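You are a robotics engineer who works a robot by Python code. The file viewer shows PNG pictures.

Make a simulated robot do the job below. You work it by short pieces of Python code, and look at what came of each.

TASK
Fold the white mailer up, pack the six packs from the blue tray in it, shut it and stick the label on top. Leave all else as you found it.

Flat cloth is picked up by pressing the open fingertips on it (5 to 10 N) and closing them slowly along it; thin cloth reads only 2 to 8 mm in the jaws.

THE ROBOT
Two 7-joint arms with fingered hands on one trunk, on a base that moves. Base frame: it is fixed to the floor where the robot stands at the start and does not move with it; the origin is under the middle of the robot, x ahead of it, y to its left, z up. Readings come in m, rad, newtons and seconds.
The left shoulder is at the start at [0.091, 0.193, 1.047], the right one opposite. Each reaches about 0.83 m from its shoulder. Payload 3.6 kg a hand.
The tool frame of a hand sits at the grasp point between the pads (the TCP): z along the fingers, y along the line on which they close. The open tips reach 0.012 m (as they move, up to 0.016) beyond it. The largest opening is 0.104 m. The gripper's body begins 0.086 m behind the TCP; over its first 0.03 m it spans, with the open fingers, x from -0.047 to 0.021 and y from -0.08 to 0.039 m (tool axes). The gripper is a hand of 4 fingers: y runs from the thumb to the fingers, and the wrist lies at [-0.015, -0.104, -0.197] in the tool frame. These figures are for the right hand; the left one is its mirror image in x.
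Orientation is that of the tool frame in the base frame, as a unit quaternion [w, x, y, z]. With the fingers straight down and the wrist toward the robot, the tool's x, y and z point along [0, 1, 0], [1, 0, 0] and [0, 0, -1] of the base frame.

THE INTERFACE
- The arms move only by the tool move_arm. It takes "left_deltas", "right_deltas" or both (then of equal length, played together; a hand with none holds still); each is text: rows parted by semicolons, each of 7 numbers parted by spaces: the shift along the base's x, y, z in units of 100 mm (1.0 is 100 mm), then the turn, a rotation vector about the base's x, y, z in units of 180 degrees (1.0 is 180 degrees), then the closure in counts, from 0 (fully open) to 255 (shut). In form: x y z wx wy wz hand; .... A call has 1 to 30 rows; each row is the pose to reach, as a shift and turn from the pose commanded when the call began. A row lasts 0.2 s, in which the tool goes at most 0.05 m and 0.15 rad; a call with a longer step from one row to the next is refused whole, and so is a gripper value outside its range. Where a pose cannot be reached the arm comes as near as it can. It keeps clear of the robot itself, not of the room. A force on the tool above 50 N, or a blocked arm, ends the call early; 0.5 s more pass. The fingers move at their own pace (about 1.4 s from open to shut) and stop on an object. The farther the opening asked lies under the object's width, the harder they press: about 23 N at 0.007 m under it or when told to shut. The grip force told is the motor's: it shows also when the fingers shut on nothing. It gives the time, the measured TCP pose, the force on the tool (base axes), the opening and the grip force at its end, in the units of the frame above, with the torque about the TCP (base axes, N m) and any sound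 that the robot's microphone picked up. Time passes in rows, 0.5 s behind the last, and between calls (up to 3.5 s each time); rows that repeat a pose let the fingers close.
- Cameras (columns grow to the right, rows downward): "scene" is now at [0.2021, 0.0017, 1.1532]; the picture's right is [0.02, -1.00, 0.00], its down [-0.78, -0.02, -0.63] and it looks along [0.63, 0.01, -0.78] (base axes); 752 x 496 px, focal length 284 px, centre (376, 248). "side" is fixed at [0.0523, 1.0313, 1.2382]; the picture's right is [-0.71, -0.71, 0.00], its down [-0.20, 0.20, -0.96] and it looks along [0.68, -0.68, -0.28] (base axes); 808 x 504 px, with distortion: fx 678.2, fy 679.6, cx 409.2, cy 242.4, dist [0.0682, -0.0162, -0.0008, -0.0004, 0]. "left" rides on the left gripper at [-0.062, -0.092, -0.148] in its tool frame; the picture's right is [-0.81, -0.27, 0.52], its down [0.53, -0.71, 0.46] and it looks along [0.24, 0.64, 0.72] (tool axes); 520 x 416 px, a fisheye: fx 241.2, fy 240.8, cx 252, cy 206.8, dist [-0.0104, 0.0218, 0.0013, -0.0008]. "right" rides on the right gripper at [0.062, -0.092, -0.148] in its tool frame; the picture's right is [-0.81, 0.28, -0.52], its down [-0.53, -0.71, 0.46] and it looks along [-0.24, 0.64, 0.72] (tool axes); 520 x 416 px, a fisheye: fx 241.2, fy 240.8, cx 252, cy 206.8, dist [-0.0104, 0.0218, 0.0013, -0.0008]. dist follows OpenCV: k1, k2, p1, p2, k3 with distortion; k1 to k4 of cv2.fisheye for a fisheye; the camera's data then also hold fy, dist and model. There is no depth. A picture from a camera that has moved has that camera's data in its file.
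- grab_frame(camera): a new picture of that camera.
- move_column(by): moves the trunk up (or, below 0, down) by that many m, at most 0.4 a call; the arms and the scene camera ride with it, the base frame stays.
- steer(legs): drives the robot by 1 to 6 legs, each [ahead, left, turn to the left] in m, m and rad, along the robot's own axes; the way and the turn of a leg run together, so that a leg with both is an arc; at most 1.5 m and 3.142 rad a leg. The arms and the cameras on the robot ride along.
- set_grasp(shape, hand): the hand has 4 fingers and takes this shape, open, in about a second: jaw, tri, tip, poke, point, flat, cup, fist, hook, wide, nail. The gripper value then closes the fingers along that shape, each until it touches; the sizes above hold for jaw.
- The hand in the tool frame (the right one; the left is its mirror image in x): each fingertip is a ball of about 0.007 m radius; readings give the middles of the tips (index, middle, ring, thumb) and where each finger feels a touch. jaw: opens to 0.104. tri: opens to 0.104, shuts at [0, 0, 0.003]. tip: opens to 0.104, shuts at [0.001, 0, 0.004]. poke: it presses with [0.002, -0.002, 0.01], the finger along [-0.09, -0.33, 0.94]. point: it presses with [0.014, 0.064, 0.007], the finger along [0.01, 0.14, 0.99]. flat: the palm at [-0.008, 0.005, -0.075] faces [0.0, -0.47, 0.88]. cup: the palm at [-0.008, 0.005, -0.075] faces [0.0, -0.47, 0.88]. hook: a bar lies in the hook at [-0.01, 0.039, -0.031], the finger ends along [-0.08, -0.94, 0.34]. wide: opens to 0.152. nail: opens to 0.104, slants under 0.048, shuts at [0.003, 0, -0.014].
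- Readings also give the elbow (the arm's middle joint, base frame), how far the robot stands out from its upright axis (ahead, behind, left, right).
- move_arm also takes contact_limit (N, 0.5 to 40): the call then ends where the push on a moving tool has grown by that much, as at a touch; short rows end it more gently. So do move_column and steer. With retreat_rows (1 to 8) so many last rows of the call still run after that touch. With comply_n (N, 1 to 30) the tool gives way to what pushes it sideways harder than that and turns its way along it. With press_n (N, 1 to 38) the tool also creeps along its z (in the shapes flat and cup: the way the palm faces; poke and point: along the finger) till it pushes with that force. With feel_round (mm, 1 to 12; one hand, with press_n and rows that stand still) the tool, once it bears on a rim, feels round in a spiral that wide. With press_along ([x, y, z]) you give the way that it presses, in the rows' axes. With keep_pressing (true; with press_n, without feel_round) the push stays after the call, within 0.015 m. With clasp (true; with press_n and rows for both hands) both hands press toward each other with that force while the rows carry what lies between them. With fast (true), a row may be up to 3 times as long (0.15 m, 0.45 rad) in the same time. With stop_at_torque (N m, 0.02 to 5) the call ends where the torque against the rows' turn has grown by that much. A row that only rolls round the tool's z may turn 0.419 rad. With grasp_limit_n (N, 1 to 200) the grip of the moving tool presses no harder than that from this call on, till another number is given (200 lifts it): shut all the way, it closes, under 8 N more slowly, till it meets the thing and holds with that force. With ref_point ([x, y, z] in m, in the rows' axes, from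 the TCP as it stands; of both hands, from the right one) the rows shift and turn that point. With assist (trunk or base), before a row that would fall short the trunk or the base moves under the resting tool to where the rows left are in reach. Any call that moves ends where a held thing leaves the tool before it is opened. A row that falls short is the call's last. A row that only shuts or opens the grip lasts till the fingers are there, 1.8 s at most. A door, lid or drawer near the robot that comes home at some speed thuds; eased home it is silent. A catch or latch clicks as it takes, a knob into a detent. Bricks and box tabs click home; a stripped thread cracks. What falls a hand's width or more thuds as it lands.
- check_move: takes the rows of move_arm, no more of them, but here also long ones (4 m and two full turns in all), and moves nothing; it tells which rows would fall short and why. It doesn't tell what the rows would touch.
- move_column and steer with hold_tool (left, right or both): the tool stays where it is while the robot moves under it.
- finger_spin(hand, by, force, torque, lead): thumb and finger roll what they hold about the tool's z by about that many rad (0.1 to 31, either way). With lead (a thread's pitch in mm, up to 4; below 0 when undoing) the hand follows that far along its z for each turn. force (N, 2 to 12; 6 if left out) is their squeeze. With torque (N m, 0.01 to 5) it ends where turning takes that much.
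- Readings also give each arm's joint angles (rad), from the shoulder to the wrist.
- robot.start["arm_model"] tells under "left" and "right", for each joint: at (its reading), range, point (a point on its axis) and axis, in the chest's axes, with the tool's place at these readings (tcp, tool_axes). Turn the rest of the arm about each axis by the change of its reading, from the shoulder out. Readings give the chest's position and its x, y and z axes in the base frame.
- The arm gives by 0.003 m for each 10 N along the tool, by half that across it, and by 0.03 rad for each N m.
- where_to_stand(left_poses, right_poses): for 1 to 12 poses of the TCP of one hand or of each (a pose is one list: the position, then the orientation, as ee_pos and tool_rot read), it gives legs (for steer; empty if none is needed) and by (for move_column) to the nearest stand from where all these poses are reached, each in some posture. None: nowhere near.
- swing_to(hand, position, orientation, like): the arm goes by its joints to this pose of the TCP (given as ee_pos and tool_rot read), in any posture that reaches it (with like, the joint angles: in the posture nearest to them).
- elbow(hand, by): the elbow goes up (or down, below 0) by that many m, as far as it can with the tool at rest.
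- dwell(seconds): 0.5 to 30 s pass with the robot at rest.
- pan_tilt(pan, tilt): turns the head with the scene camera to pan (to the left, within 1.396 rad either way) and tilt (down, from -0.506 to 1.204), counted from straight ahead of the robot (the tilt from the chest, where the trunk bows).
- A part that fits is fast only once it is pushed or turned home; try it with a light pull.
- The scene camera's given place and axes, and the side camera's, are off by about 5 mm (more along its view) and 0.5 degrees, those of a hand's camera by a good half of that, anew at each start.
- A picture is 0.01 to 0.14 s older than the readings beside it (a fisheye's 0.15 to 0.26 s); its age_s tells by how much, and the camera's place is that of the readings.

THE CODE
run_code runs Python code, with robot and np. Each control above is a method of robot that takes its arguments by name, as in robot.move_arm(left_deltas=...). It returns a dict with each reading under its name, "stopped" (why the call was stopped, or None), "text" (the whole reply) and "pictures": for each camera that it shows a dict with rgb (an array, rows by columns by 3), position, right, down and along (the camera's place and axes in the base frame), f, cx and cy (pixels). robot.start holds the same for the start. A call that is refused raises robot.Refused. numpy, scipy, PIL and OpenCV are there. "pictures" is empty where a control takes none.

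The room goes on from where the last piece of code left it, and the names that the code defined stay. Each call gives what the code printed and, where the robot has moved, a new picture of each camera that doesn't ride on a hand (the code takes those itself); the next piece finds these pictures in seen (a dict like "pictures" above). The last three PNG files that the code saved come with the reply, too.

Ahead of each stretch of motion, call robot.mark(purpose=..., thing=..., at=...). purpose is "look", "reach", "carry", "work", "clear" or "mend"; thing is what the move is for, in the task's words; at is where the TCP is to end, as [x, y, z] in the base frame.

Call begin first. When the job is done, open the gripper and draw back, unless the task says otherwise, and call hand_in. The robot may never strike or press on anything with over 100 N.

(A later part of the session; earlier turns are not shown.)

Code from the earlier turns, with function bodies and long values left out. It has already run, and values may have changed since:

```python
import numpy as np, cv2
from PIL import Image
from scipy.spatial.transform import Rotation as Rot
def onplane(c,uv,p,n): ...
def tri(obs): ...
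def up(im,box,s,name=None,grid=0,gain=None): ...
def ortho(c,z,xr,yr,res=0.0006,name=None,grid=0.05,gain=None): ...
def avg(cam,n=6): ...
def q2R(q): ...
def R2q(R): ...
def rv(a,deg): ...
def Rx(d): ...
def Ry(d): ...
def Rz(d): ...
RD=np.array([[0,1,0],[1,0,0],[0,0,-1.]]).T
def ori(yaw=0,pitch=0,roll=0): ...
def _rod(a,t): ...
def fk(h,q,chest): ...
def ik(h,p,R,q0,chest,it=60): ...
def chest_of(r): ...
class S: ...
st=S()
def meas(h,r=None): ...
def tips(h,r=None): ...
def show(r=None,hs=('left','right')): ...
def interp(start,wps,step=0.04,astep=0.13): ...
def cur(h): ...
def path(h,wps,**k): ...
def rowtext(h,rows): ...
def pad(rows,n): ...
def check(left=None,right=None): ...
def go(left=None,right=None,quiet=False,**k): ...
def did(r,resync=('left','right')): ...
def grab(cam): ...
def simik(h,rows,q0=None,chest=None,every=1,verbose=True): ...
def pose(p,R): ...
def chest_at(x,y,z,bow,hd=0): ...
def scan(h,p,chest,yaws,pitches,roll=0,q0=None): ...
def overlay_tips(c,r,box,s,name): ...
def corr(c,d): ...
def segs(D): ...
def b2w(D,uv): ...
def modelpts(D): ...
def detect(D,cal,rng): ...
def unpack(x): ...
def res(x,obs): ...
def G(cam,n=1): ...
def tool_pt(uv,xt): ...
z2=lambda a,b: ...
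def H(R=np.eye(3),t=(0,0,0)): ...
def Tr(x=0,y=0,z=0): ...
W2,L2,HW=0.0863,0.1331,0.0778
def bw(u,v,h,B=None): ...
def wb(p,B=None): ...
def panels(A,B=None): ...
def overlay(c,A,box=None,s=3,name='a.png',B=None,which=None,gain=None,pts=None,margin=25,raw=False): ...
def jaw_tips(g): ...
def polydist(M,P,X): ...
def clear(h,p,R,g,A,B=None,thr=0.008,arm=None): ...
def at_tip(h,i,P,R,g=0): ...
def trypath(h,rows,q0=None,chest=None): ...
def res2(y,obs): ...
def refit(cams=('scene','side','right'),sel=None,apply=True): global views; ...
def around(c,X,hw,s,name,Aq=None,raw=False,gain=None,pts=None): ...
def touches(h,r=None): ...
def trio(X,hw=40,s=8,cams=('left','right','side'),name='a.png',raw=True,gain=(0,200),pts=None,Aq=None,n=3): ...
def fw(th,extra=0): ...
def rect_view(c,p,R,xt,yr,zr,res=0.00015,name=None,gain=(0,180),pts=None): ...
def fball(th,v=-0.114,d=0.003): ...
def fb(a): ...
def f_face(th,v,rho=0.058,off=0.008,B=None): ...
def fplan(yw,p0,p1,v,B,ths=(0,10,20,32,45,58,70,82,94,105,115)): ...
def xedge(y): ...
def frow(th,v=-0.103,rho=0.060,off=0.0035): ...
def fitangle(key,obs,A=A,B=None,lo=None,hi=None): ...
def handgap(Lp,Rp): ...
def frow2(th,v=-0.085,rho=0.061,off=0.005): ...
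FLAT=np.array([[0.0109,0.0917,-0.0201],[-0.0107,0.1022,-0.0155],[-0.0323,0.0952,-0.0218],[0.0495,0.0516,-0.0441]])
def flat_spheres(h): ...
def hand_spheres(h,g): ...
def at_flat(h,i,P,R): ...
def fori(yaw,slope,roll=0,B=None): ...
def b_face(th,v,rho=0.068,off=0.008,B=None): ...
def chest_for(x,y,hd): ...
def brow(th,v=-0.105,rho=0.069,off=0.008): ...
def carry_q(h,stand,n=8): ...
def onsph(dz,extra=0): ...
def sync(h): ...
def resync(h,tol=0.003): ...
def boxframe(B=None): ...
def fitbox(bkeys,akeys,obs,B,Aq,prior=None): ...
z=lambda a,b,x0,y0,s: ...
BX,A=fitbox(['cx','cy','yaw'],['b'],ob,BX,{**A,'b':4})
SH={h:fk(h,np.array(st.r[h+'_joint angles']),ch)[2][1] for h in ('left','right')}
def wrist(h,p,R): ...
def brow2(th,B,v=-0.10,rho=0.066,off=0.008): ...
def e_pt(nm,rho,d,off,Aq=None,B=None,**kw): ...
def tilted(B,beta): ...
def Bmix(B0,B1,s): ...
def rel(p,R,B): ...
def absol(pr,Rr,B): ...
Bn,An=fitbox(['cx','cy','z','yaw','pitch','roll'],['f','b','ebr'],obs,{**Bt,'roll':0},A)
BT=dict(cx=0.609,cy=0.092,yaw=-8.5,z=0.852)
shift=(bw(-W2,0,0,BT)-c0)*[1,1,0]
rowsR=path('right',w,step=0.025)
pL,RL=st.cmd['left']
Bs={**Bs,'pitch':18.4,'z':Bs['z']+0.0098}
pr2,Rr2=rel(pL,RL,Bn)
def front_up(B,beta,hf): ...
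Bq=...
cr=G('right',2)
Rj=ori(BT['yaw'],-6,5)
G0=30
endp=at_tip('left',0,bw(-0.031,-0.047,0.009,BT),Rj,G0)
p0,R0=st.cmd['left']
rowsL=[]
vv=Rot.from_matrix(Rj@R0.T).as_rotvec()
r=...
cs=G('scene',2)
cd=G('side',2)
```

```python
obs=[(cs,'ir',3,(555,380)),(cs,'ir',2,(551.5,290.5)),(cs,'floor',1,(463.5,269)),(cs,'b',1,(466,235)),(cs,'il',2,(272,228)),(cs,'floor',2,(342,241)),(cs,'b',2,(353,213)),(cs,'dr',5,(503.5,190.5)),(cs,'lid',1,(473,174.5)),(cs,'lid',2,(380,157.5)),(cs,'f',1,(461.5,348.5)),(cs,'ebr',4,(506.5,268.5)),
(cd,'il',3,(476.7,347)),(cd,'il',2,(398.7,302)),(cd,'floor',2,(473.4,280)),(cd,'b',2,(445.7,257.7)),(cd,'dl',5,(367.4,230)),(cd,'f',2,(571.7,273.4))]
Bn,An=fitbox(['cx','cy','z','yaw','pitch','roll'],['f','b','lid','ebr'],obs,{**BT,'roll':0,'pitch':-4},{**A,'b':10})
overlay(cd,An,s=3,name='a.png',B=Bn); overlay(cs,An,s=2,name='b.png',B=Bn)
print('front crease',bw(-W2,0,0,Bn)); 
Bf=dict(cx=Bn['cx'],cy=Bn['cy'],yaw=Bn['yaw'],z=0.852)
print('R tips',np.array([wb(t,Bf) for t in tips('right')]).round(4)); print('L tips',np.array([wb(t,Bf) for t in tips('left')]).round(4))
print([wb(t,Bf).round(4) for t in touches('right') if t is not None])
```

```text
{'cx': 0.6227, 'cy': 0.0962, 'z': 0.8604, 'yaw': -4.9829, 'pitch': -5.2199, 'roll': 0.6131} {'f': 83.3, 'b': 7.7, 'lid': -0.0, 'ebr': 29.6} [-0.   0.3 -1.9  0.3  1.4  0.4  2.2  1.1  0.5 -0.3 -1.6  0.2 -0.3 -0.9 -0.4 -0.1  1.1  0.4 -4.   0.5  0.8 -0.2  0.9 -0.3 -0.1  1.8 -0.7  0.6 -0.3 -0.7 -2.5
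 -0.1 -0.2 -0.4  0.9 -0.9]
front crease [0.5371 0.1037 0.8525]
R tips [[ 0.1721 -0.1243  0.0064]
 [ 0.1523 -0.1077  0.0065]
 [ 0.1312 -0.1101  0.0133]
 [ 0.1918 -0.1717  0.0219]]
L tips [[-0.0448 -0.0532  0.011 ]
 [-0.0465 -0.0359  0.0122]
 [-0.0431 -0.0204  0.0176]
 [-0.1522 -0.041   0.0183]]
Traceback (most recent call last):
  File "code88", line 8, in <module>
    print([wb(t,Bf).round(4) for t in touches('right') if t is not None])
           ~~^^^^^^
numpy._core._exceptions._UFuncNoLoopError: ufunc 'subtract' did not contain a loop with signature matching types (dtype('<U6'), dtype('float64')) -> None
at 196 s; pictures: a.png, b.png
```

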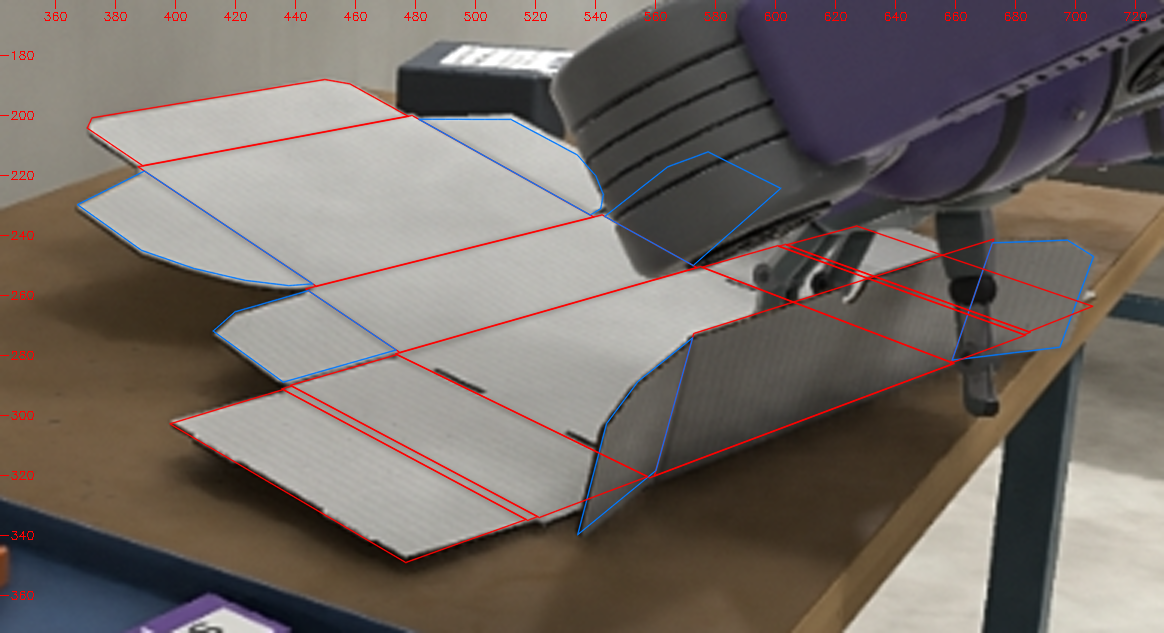

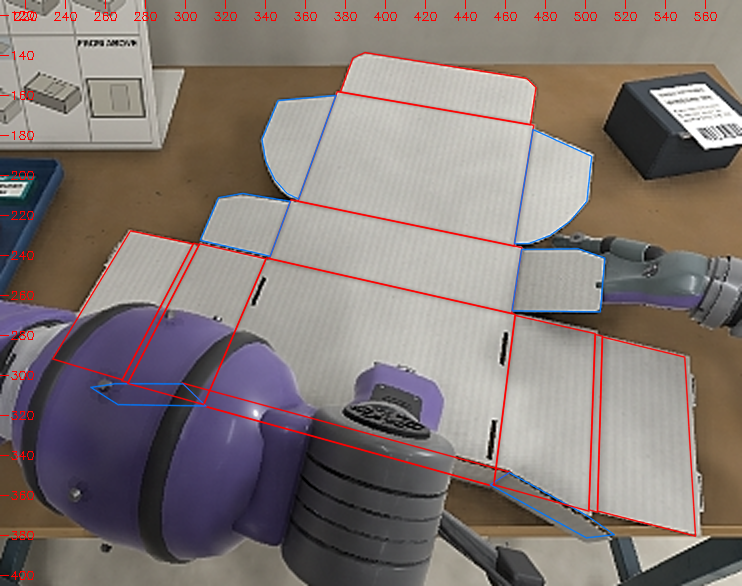

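```python
BX.update(cx=0.6230,cy=0.0962,yaw=-5.0); A.update(b=8,ebr=16)
def brow3(th,v=-0.097,rho=0.068,B=None):
    B=B or BX
    R=fori(np.interp(th,[25,45,85,150],[-96,-90,-82,-82]),np.interp(th,[25,45,90,140],[16,19,33,50]),np.interp(th,[25,60,150],[12,0,0]),B)
    off=np.interp(th,[25,45,70,90,150],[0.016,0.015,0.011,0.008,0.007])
    return (at_flat('right',2,b_face(th,v,rho,off,B),R),R,0)
for th in (28,35,42,50,60,70,80,90,100,110,120,130,140,146):
    p_,R_,g_=brow3(th); Aq={**A,'b':th,'ebr':14 if th<93 else 0,'lid':-max(0,th-127)}
    print(th,wb(p_+R_@FLAT[2]).round(3),clear('right',p_,R_,0,Aq,thr=0.006),'| L',clear('left',*meas('left'),30,Aq,thr=0.003),np.linalg.norm(wrist('right',p_,R_)-SH['right']).round(3))
print(trypath('right',[brow3(t) for t in range(28,147,6)])[0])
```

```text
28 [ 0.154 -0.097  0.018] ring/b:-2 ring/ebr:-5 palm/ebr:-11 ring/lid:3 middle/dr:5 ring/dr:4 thumb/dr:6 | L  0.55
35 [ 0.151 -0.097  0.026] ring/b:-2 ring/ebr:-3 palm/ebr:-6 ring/lid:2 middle/dr:5 ring/dr:2 | L  0.549
42 [ 0.147 -0.097  0.034] ring/b:-1 ring/ebr:-2 palm/ebr:-0 ring/lid:1 middle/dr:6 ring/dr:-0 | L  0.547
50 [ 0.141 -0.097  0.043] ring/b:-1 ring/ebr:-0 ring/lid:1 ring/dr:-2 | L  0.54
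60 [ 0.131 -0.097  0.053] ring/b:0 ring/ebr:2 ring/lid:0 ring/dr:-3 palm/dr:5 | L  0.528
70 [ 0.12  -0.097  0.06 ] ring/b:1 ring/ebr:4 ring/lid:1 ring/dr:-2 palm/dr:-0 | L  0.516
80 [ 0.107 -0.097  0.065] ring/b:2 ring/lid:2 ring/dr:2 palm/dr:-0 | L  0.504
90 [ 0.094 -0.097  0.068] ring/b:-0 ring/lid:2 ring/dr:4 palm/dr:5 | L  0.488
100 [ 0.082 -0.097  0.068] ring/b:-0 ring/lid:3 | L  0.47
110 [ 0.07  -0.097  0.067] ring/b:-0 ring/lid:4 | L  0.454
120 [ 0.059 -0.097  0.063] ring/b:-1 ring/lid:4 | L  0.439
130 [ 0.048 -0.097  0.057] ring/b:-1 ring/lid:4 | L  0.425
140 [ 0.039 -0.097  0.049] ring/b:-1 ring/lid:4 | L  0.414
146 [ 0.034 -0.097  0.044] middle/b:5 ring/b:-1 ring/lid:4 | L  0.41
err 0.000 0.0 margin [1.76 1.12 1.59 0.69 1.65 0.8  1.37] elb [ 0.47 -0.37  1.11]
at 196 s; pictures: none, as the robot has not moved
```

```python
def brow3(th,v=-0.097,rho=0.067,B=None):
    B=B or BX
    R=fori(np.interp(th,[25,45,85,150],[-95,-87,-78,-80]),np.interp(th,[25,45,75,90,140],[16,17,24,32,50]),np.interp(th,[25,60,150],[12,0,0]),B)
    off=np.interp(th,[25,45,70,90,150],[0.016,0.013,0.008,0.0075,0.007])
    return (at_flat('right',2,b_face(th,v,rho,off,B),R),R,0)
rows=path('right',[brow3(27)+(3,)]+[brow3(t) for t in (31,36,41,46,51,56)],step=0.02)
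print(len(rows),trypath('right',rows)[0],[np.linalg.norm(wrist('right',p_,R_)-SH['right']).round(3) for p_,R_,g_ in rows])
robot.mark(purpose='work',thing='back wall of the mailer, folded up',at=list(map(float,brow3(146)[0])))
r=go(right=rows); show(r,['left'])
cs=G('scene',2); cd=G('side',2)
overlay(cs,{**A,'b':54},s=2,name='b.png'); overlay(cd,{**A,'b':54},s=3,name='a.png')
print('R tips',np.array([wb(t) for t in tips('right')]).round(4)); print('L tips',np.array([wb(t) for t in tips('left')]).round(4))
```

```text
9 err 0.000 0.0 margin [1.87 1.1  1.86 0.92 2.15 0.69 1.32] elb [ 0.49 -0.31  1.05] [np.float64(0.523), np.float64(0.538), np.float64(0.555), np.float64(0.556), np.float64(0.558), np.float64(0.559), np.float64(0.559), np.float64(0.554), np.float64(0.549)]
t 197.9 stopped: None
  right p [ 0.7805 -0.0403  0.9962] F [3.3, -2.4, -4.1] T [-0.03, -0.37, -0.09] w 0.0959 gf 0.1 q [1.08, 0.744, -0.686, 1.065, -0.728, 1.307, -1.669]
  extra {'left_still pressing with': 27, 'left_touch': [None, [0.0062, 0.0587, 0.0113], None, None], 'right_touch': [None, None, [-0.0324, 0.0804, -0.0369], [0.0339, 0.0278, -0.0544]], "right joints allow a turn about the tool's z of": [0.524, -1.396]}
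t 197.9 stopped: None
  left p [0.526  0.0618 0.8739] F [-2.7, 3.7, 28.4] T [0.06, -1.63, 0.23] w 0.0958 gf 0.0 q [1.417, 0.351, -1.688, 2.281, 0.365, -1.765, 1.496]
  extra {'left_still pressing with': 27, 'left_touch': [None, [0.0062, 0.0587, 0.0113], None, None], 'right_touch': [None, None, [-0.0324, 0.0804, -0.0369], [0.0339, 0.0278, -0.0544]], "right joints allow a turn about the tool's z of": [0.524, -1.396]}
R tips [[ 0.1779 -0.0978  0.0484]
 [ 0.1549 -0.0882  0.0427]
 [ 0.1358 -0.0994  0.0489]
 [ 0.2086 -0.1336  0.0708]]
L tips [[-0.0453 -0.0502  0.0136]
 [-0.0357 -0.034   0.018 ]
 [-0.0393 -0.0182  0.0219]
 [-0.1481 -0.0397  0.0209]]
at 198 s; pictures: scene, side, b.png, a.png
```

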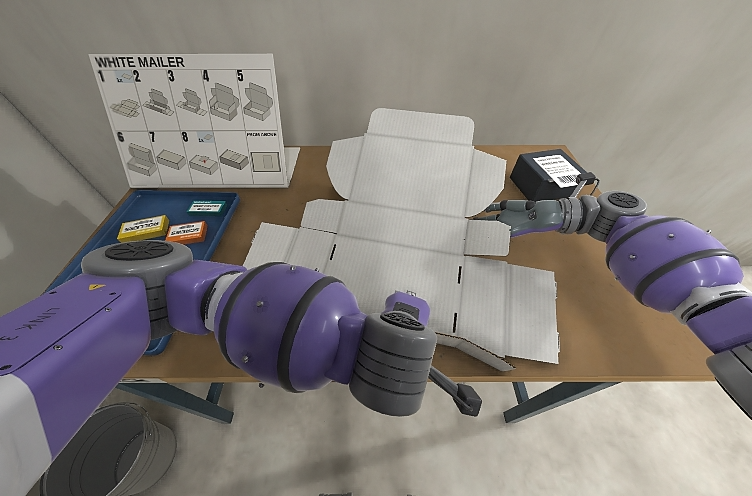

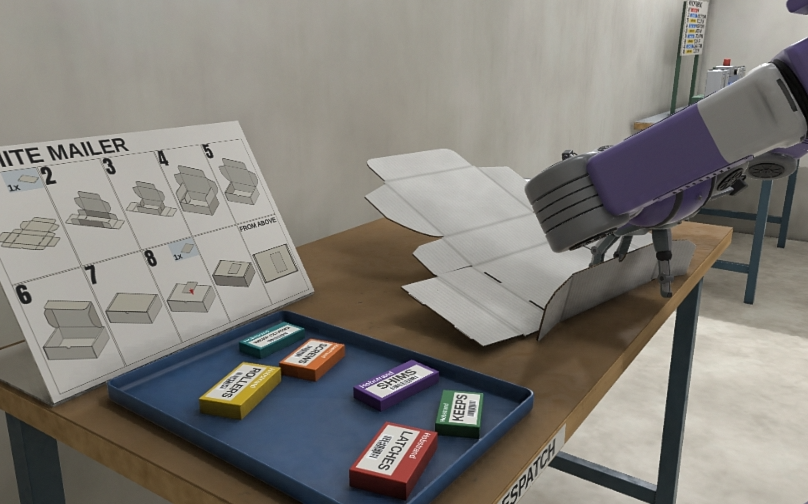

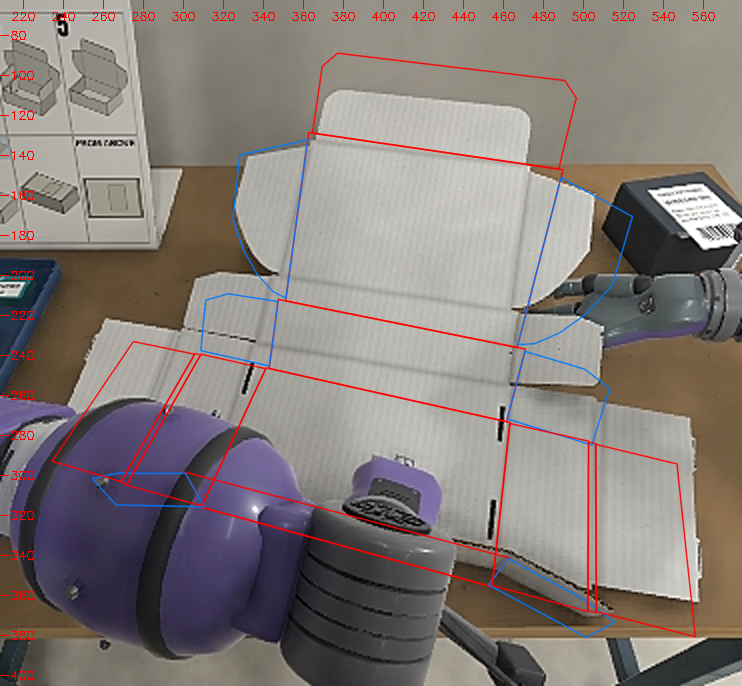

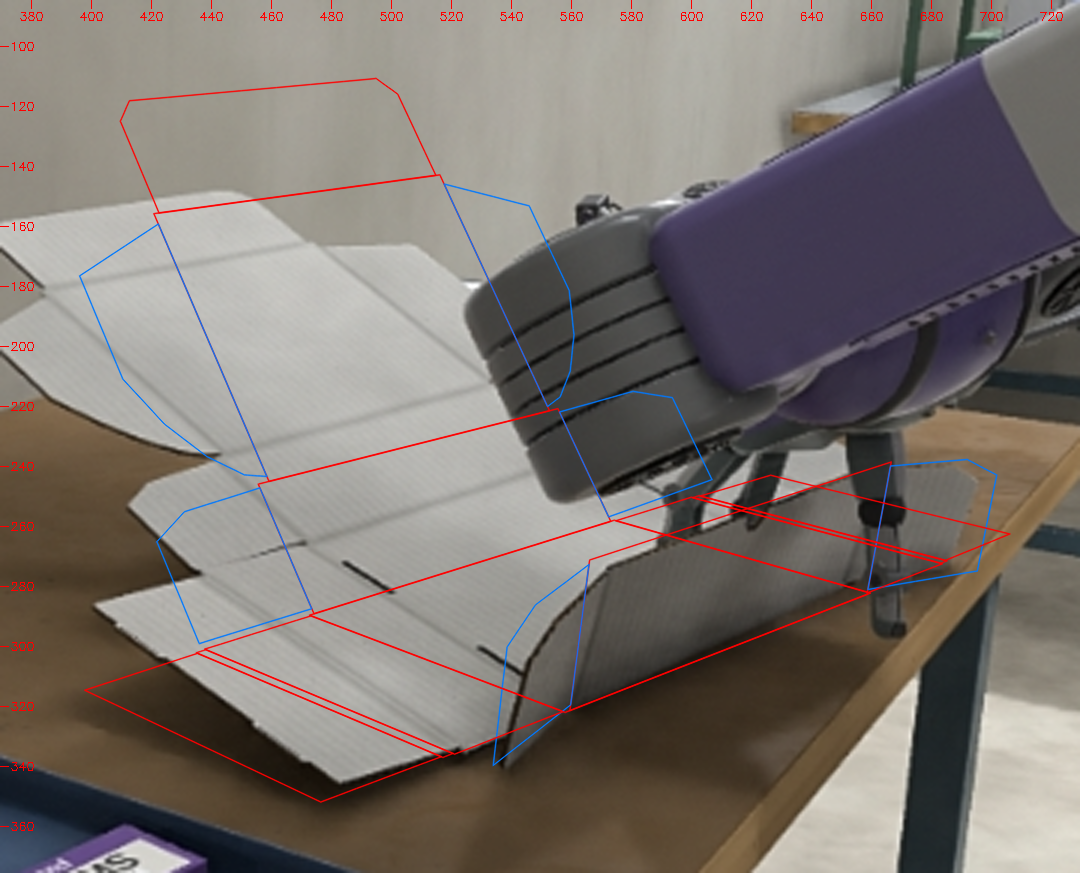

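```python
obs=[(cs,'ir',3,(558,363)),(cs,'ir',2,(554,271)),(cs,'floor',1,(463.5,254.5)),(cs,'b',1,(465,217)),(cs,'il',2,(261,222)),(cs,'floor',2,(336.5,233)),(cs,'b',2,(345.5,199)),(cs,'dr',5,(505.5,159)),(cs,'lid',1,(473,147)),(cs,'lid',2,(364.5,132.5)),(cs,'f',1,(463.5,338.5)),(cs,'ebr',4,(509,255.5)),
(cd,'il',3,(483.4,345)),(cd,'il',2,(401.4,286.7)),(cd,'floor',2,(471.4,265.4)),(cd,'b',2,(443.4,236.4)),(cd,'lid',2,(384.7,181)),(cd,'lid',1,(473.7,165.7)),(cd,'f',2,(572.4,276))]
Bn,An=fitbox(['cx','cy','z','yaw','pitch','roll'],['f','b','lid','ebr','dr'],obs,{**Bn,'pitch':-12},{**A,'b':15})
overlay(cd,An,s=3,name='a.png',B=Bn); overlay(cs,An,s=2,name='b.png',B=Bn)
print('front crease',bw(-W2,0,0,Bn),bw(-W2,-L2,0,Bn),bw(-W2,L2,0,Bn)); 
print('R tips',np.array([wb(t,Bn) for t in tips('right')]).round(4)); print('L tips',np.array([wb(t,Bn) for t in tips('left')]).round(4))
for h in ('left','right'):
    p_,R_=meas(h)
    print(h,[wb(p_+R_@np.array(t),Bn).round(4) for t in st.r[h+'_touch'] if t is not None], boxframe(Bn)[:3,:3].T@st.r[h+'_contact_force'])
cl=G('left',2); overlay(cl,An,s=2,name='c.png',B=Bn,box=(0,0,520,416))
```

```text
{'cx': 0.6291, 'cy': 0.0988, 'z': 0.8779, 'yaw': -1.5135, 'pitch': -14.4981, 'roll': 0.4106} {'f': 91.5, 'b': 7.4, 'lid': 2.3, 'ebr': 21.3, 'dr': 9.9} [-2.2  0.4 -2.1  0.6  1.5  0.1  2.5  1.1  1.1  0.4 -2.  -0.4 -0.8  0.4  0.4  0.1 -0.1 -1.2  0.1  0.3  2.1 -0.3  0.7 -0.  -0.3  3.4 -1.2  0.8  0.7 -2.5 -2.
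 -0.5 -0.9 -0.1 -0.3  0.1  2.  -5.8]
front crease [0.5456 0.1011 0.8562] [ 0.5423 -0.032   0.8553] [0.5488 0.2341 0.8572]
R tips [[ 0.166  -0.1114 -0.0188]
 [ 0.1429 -0.1004 -0.0188]
 [ 0.1254 -0.1104 -0.0078]
 [ 0.1991 -0.1489 -0.004 ]]
L tips [[-0.0556 -0.0502  0.002 ]
 [-0.0443 -0.0345  0.0036]
 [-0.0458 -0.0185  0.0079]
 [-0.1526 -0.0332  0.0346]]
left [array([-0.0463, -0.0391, -0.0054])] [ 4.4021  3.8294 28.1691]
right [array([ 0.1254, -0.1292, -0.    ]), array([ 0.2001, -0.1683,  0.019 ])] [ 2.2287 -2.3464 -4.7945]
at 198 s; pictures: a.png, b.png, c.png
```

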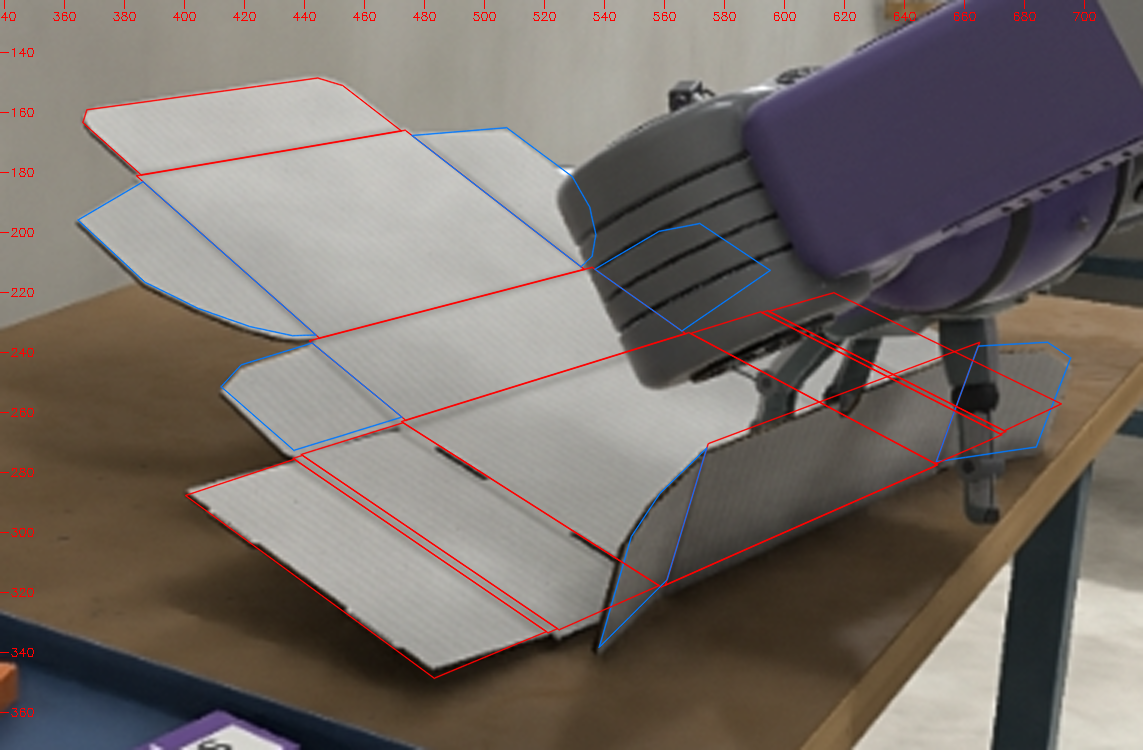

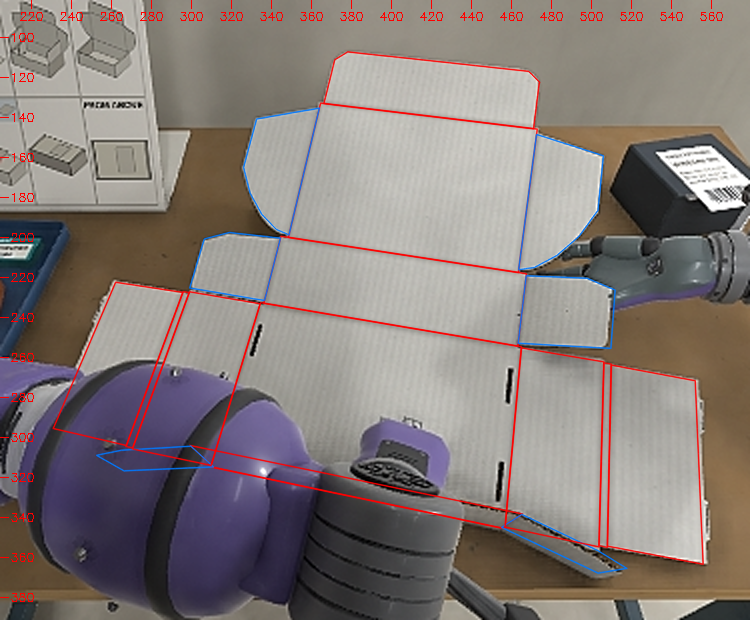

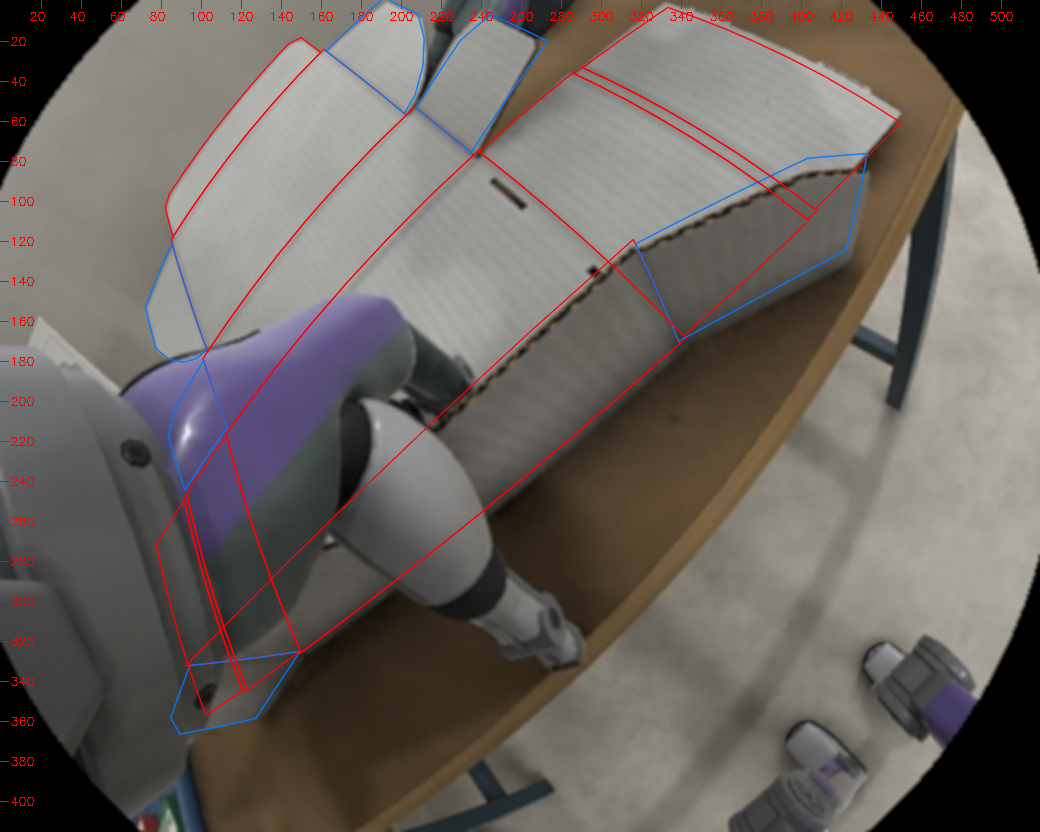

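```python
def uncomply(h,F=None):
    p,R=meas(h); F=np.array(F if F is not None else st.r.get(h+'_mean force',st.r[h+'_contact_force']),float); T=np.array(st.r[h+'_wrist_torque'],float)
    zt=R[:,2]; Fa=(F@zt)*zt; dth=-0.04*T
    st.cmd[h]=(p-0.00045*Fa-0.0002*(F-Fa)+np.cross(dth,0.12*zt),Rot.from_rotvec(dth).as_matrix()@R)
uncomply('left'); print(st.cmd['left'][0]-meas('left')[0], Rot.from_matrix(st.cmd['left'][1]@RD.T).as_euler('ZYX',degrees=True).round(1))
Bfree={**Bn}; Bfree['z']-=0.002
Rh=ori(-1.5,5,4)
for u_ in (-0.03,-0.022,-0.015):
    ph=at_tip('left',0,bw(u_,-0.05,0.016,Bfree),Rh,0); print(u_,ph.round(3),clear('left',ph,Rh,0,{**An,'f':86},Bfree,thr=0.012),trypath('left',[(ph,Rh,0)])[0])
```

```text
[-0.0073 -0.0003 -0.0124] [-8.5  6.1  4.6]
-0.03 [0.537 0.057 0.882] index/floor:7 middle/floor:8 err 0.000 0.0 margin [1.57 0.71 0.84 0.23 2.65 0.15 1.38] elb [0.46 0.35 1.05]
-0.022 [0.544 0.057 0.884] index/floor:7 middle/floor:8 err 0.000 0.0 margin [1.56 0.71 0.85 0.25 2.63 0.17 1.39] elb [0.47 0.35 1.06]
-0.015 [0.551 0.057 0.886] index/floor:7 middle/floor:8 thumb/f:7 err 0.000 0.0 margin [1.55 0.71 0.86 0.27 2.62 0.18 1.4 ] elb [0.47 0.35 1.06]
at 198 s; pictures: none, as the robot has not moved
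```

```python
ph=at_tip('left',0,bw(-0.017,-0.05,0.019,Bfree),Rh,0)
pm,Rm=meas('left')
rowsL=path('left',[(pm+[0.002,0,0.010],Rm,15,2),(ph,Rh,0,3)])
robot.mark(purpose='mend',thing='floor of the mailer, held farther in',at=list(map(float,ph)))
r=go(left=rowsL); resync('left',0.002); show(r,['right'])
cs=G('scene',2); cd=G('side',2)
overlay(cd,{**An,'f':86,'b':3},s=3,name='a.png',B=Bfree); overlay(cs,{**An,'f':86,'b':3},s=2,name='b.png',B=Bfree)
```

```text
t 199.6 stopped: None
  left p [0.5499 0.0579 0.8898] F [-0.9, 0.1, 0.4] T [0.0, -0.06, 0.03] w 0.1013 gf 0.0 q [1.408, 0.314, -1.686, 2.262, 0.237, -1.84, 1.578]
  extra {'left_touch': [None, [0.0068, 0.0624, 0.012], None, None], 'right_touch': [None, None, [-0.0334, 0.074, -0.029], None], "left joints allow a turn about the tool's z of": [1.571, -0.175]}
   left tracking [0.0016 0.0013 0.0018] 0.32
t 199.6 stopped: None
  right p [ 0.7805 -0.0401  0.9961] F [1.0, -0.1, -1.4] T [-0.01, -0.07, -0.02] w 0.0959 gf 0.0 q [1.079, 0.745, -0.686, 1.072, -0.724, 1.307, -1.656]
  extra {'left_touch': [None, [0.0068, 0.0624, 0.012], None, None], 'right_touch': [None, None, [-0.0334, 0.074, -0.029], None], "left joints allow a turn about the tool's z of": [1.571, -0.175]}
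at 200 s; pictures: scene, side, a.png, b.png
```

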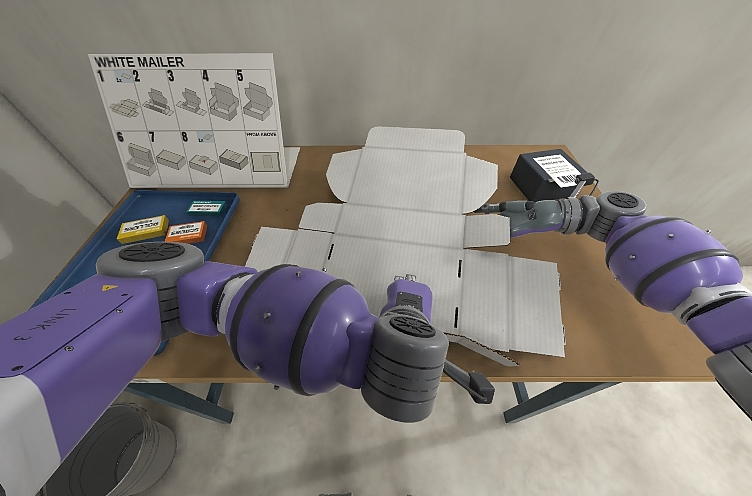

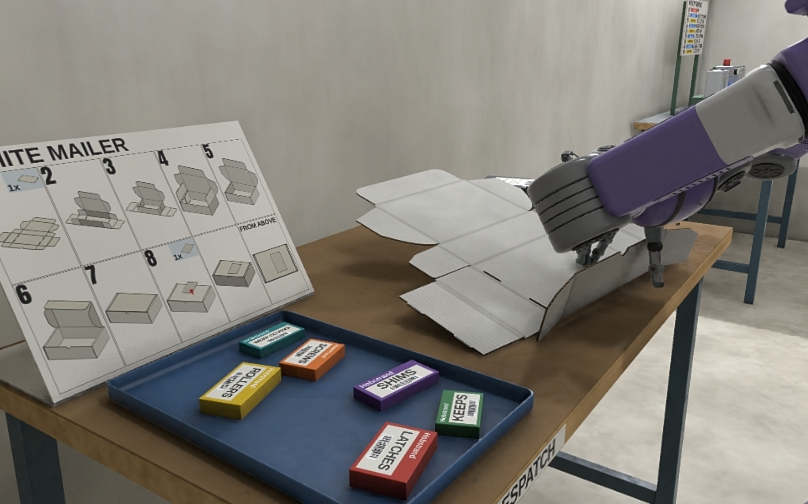

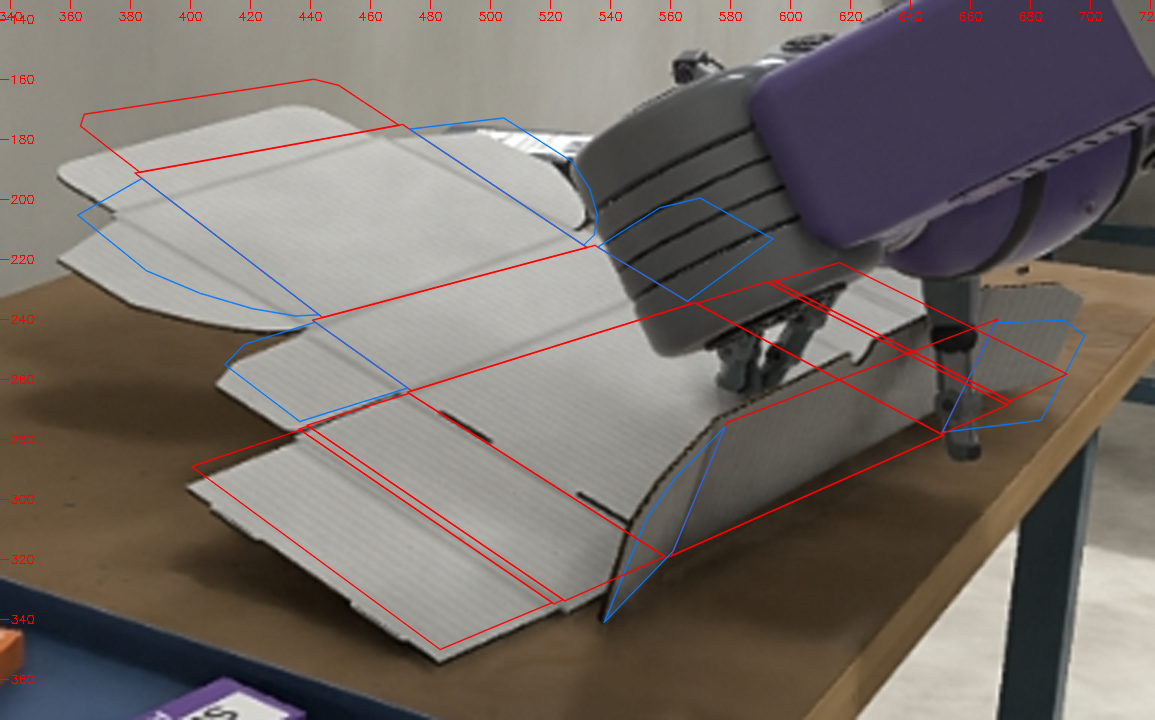

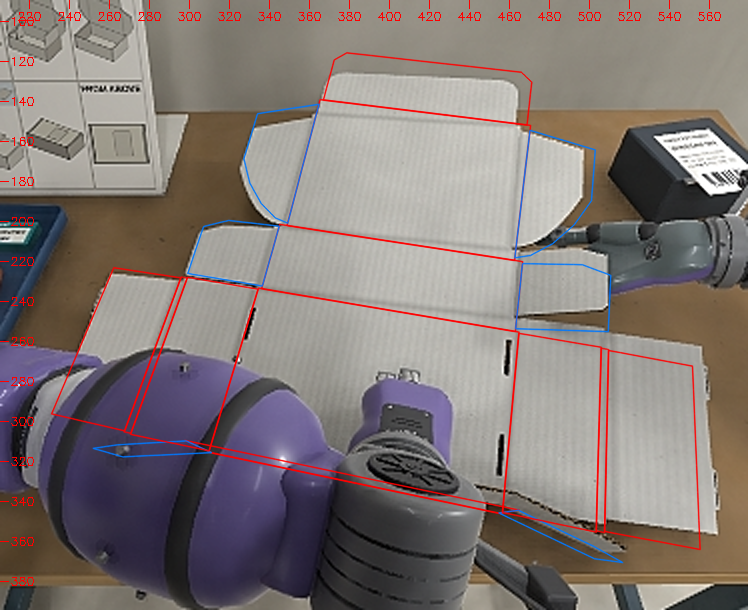

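```python
BX.update(cx=0.634,cy=0.0995,yaw=-1.0)
def loaded(h,i,P,R,g,F,side=1):
    "command that puts tip i at P with the hand at R while it presses down with F"
    p=at_tip(h,i,P,R,g); t=P-p; Fv=np.array([0,0,F]); dth=-0.04*np.cross(t,Fv)
    splay=R[:,1]*0.00013*F*(1 if i<3 else -1)
    return p-0.00045*Fv+np.cross(dth,0.12*R[:,2])-splay,Rot.from_rotvec(dth).as_matrix()@R
print('index now',wb(tips('left')[0]).round(4))
rowsL=[]
for be,F,pit in [(14,10,4.5),(12.5,20,4),(10,22,2.5),(7.5,22,1.2),(5,22,0),(2.5,22,-1),(0,23,-2),(0,30,-2)]:
    Bq=front_up(BX,-be,0); R_=ori(-1,pit,4); p_,R_=loaded('left',0,bw(-0.019,-0.05,0.0085,Bq),R_,0,F); rowsL.append((p_,R_,0))
print([wb(p_).round(3).tolist() for p_,R_,g_ in rowsL],wb(st.cmd['left'][0]).round(3),clear('left',at_tip('left',0,bw(-0.019,-0.05,0.0085),ori(-1,-2,4),0),ori(-1,-2,4),0,{**A,'b':55},thr=0.01))
robot.mark(purpose='work',thing='floor of the mailer, held down',at=list(map(float,rowsL[-1][0]+[0.008,0,0.0135])))
r=go(left=rowsL); show(r,['right'])
print('R tips',np.array([wb(t) for t in tips('right')]).round(4)); print('L tips',np.array([wb(t) for t in tips('left')]).round(4))
cs=G('scene',2); cd=G('side',2)
overlay(cs,{**A,'b':52},s=2,name='b.png'); overlay(cd,{**A,'b':52},s=3,name='a.png')
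```

```text
index now [-0.026  -0.0495  0.0398]
[[-0.086, -0.044, 0.019], [-0.089, -0.044, 0.013], [-0.089, -0.044, 0.011], [-0.088, -0.044, 0.009], [-0.087, -0.044, 0.008], [-0.087, -0.044, 0.006], [-0.087, -0.044, 0.004], [-0.09, -0.043, 0.001]] [-0.083 -0.043  0.038] index/floor:-0 middle/floor:1 ring/floor:6 index/table:3 middle/table:4 ring/table:9 thumb/table:9
t 201.7 stopped: None
  left p [0.551  0.0548 0.8715] F [-2.6, 2.6, 38.2] T [0.37, -2.52, 0.18] w 0.1029 gf 0.1 q [1.393, 0.298, -1.656, 2.182, 0.33, -1.803, 1.566]
  extra {'left_touch': [None, [0.008, 0.0653, 0.0099], None, None], 'right_touch': [None, None, [-0.035, 0.0939, -0.038], None], "left joints allow a turn about the tool's z of": [4.363, -1.396]}
t 201.7 stopped: None
  right p [ 0.7794 -0.0409  0.9914] F [4.6, -1.3, -14.0] T [-0.25, -0.96, -0.03] w 0.0959 gf 0.0 q [1.073, 0.742, -0.684, 1.061, -0.733, 1.306, -1.688]
  extra {'left_touch': [None, [0.008, 0.0653, 0.0099], None, None], 'right_touch': [None, None, [-0.035, 0.0939, -0.038], None], "left joints allow a turn about the tool's z of": [4.363, -1.396]}
R tips [[ 0.1594 -0.1146  0.0436]
 [ 0.1368 -0.1038  0.0388]
 [ 0.1144 -0.1176  0.0313]
 [ 0.1899 -0.1505  0.068 ]]
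L tips [[-0.0274 -0.0513  0.0142]
 [-0.0205 -0.0337  0.017 ]
 [-0.0225 -0.0188  0.0211]
 [-0.1418 -0.0473  0.0176]]
at 203 s; pictures: scene, side, b.png, a.png
```

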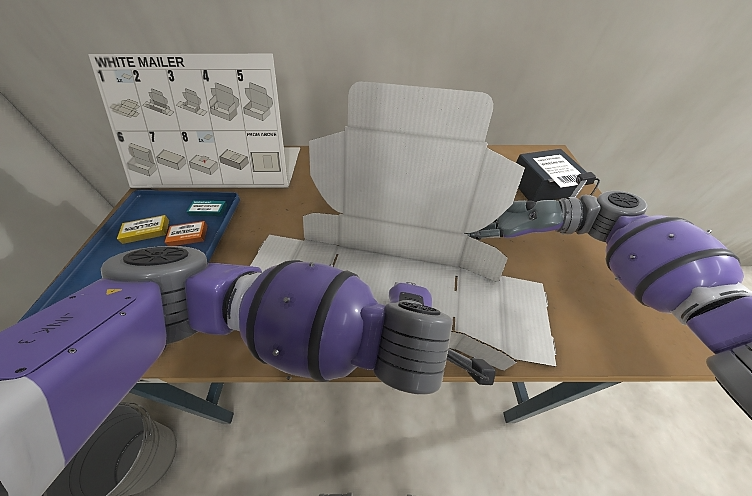

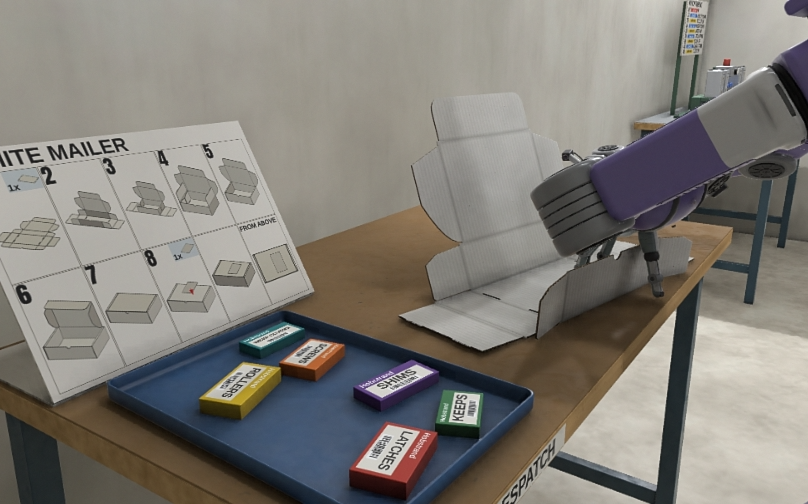

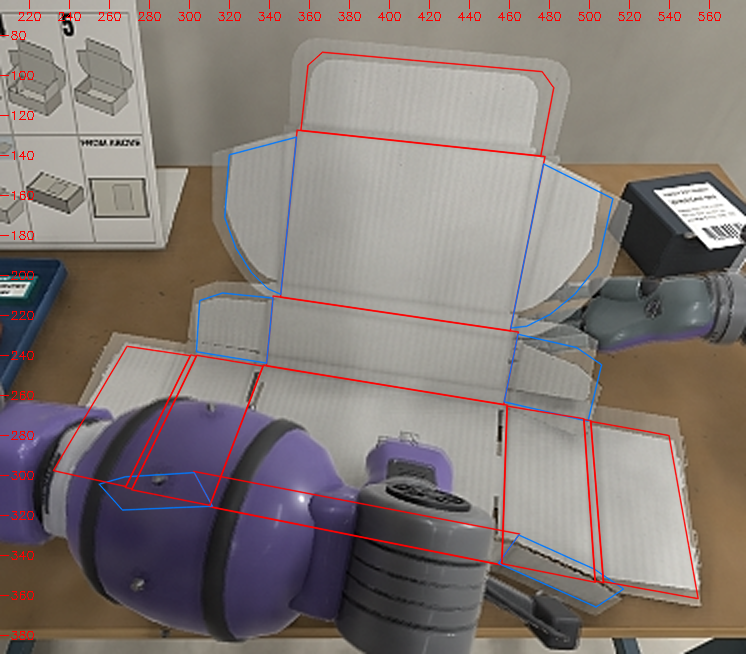

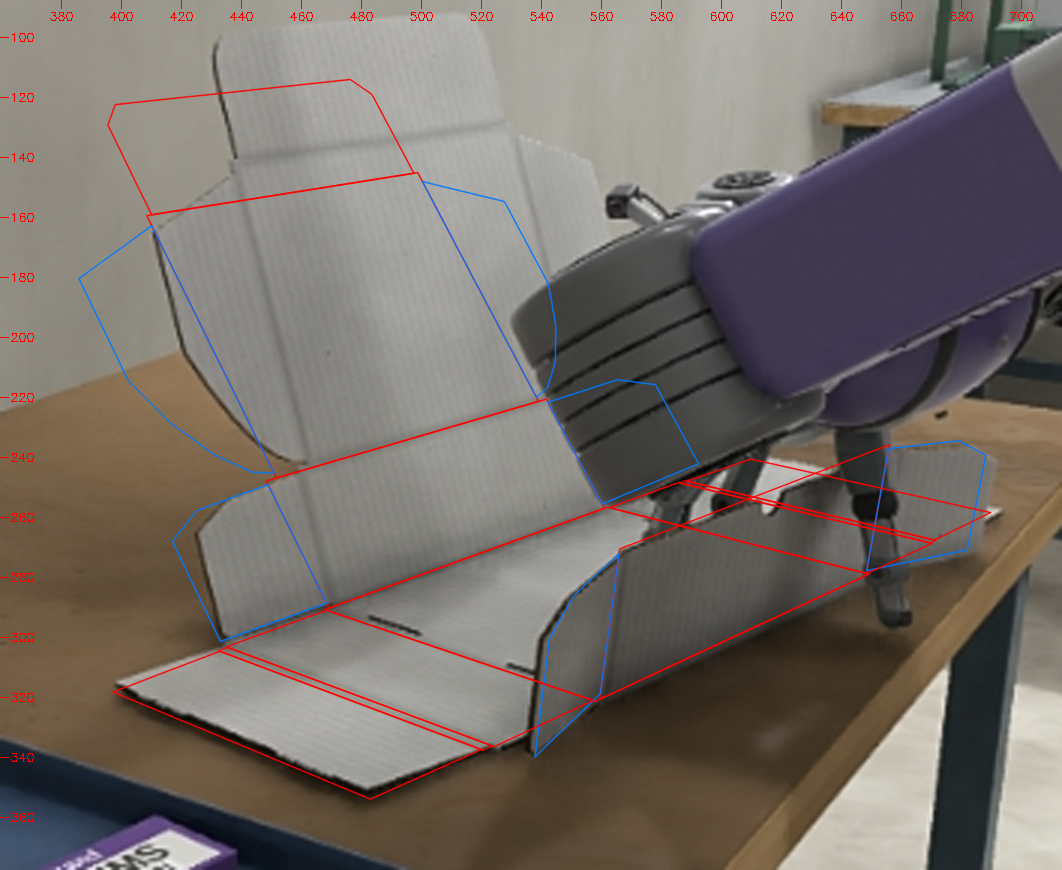

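```python
r=robot.grab_frame(camera='scene'); print(list(r.keys())[:40]); 
if 'left_ee_pos' in r: st.r=r; show(r)
print('R tips',np.array([wb(t) for t in tips('right')]).round(4)); print('L tips',np.array([wb(t) for t in tips('left')]).round(4))
cs=G('scene',2); cd=G('side',2); cr=G('right',2)
overlay(cs,{**A,'b':70,'ebr':30},s=2.5,name='b.png'); overlay(cd,{**A,'b':70,'ebr':30},s=3,name='a.png'); overlay(cr,{**A,'b':70,'ebr':30},s=2,name='c.png',box=(0,0,520,416))
```

```text
['stopped', 'text', 'taken', 'pictures']
R tips [[ 0.1594 -0.1146  0.0436]
 [ 0.1368 -0.1038  0.0388]
 [ 0.1144 -0.1176  0.0313]
 [ 0.1899 -0.1505  0.068 ]]
L tips [[-0.0274 -0.0513  0.0142]
 [-0.0205 -0.0337  0.017 ]
 [-0.0225 -0.0188  0.0211]
 [-0.1418 -0.0473  0.0176]]
at 203 s; pictures: b.png, a.png, c.png
```

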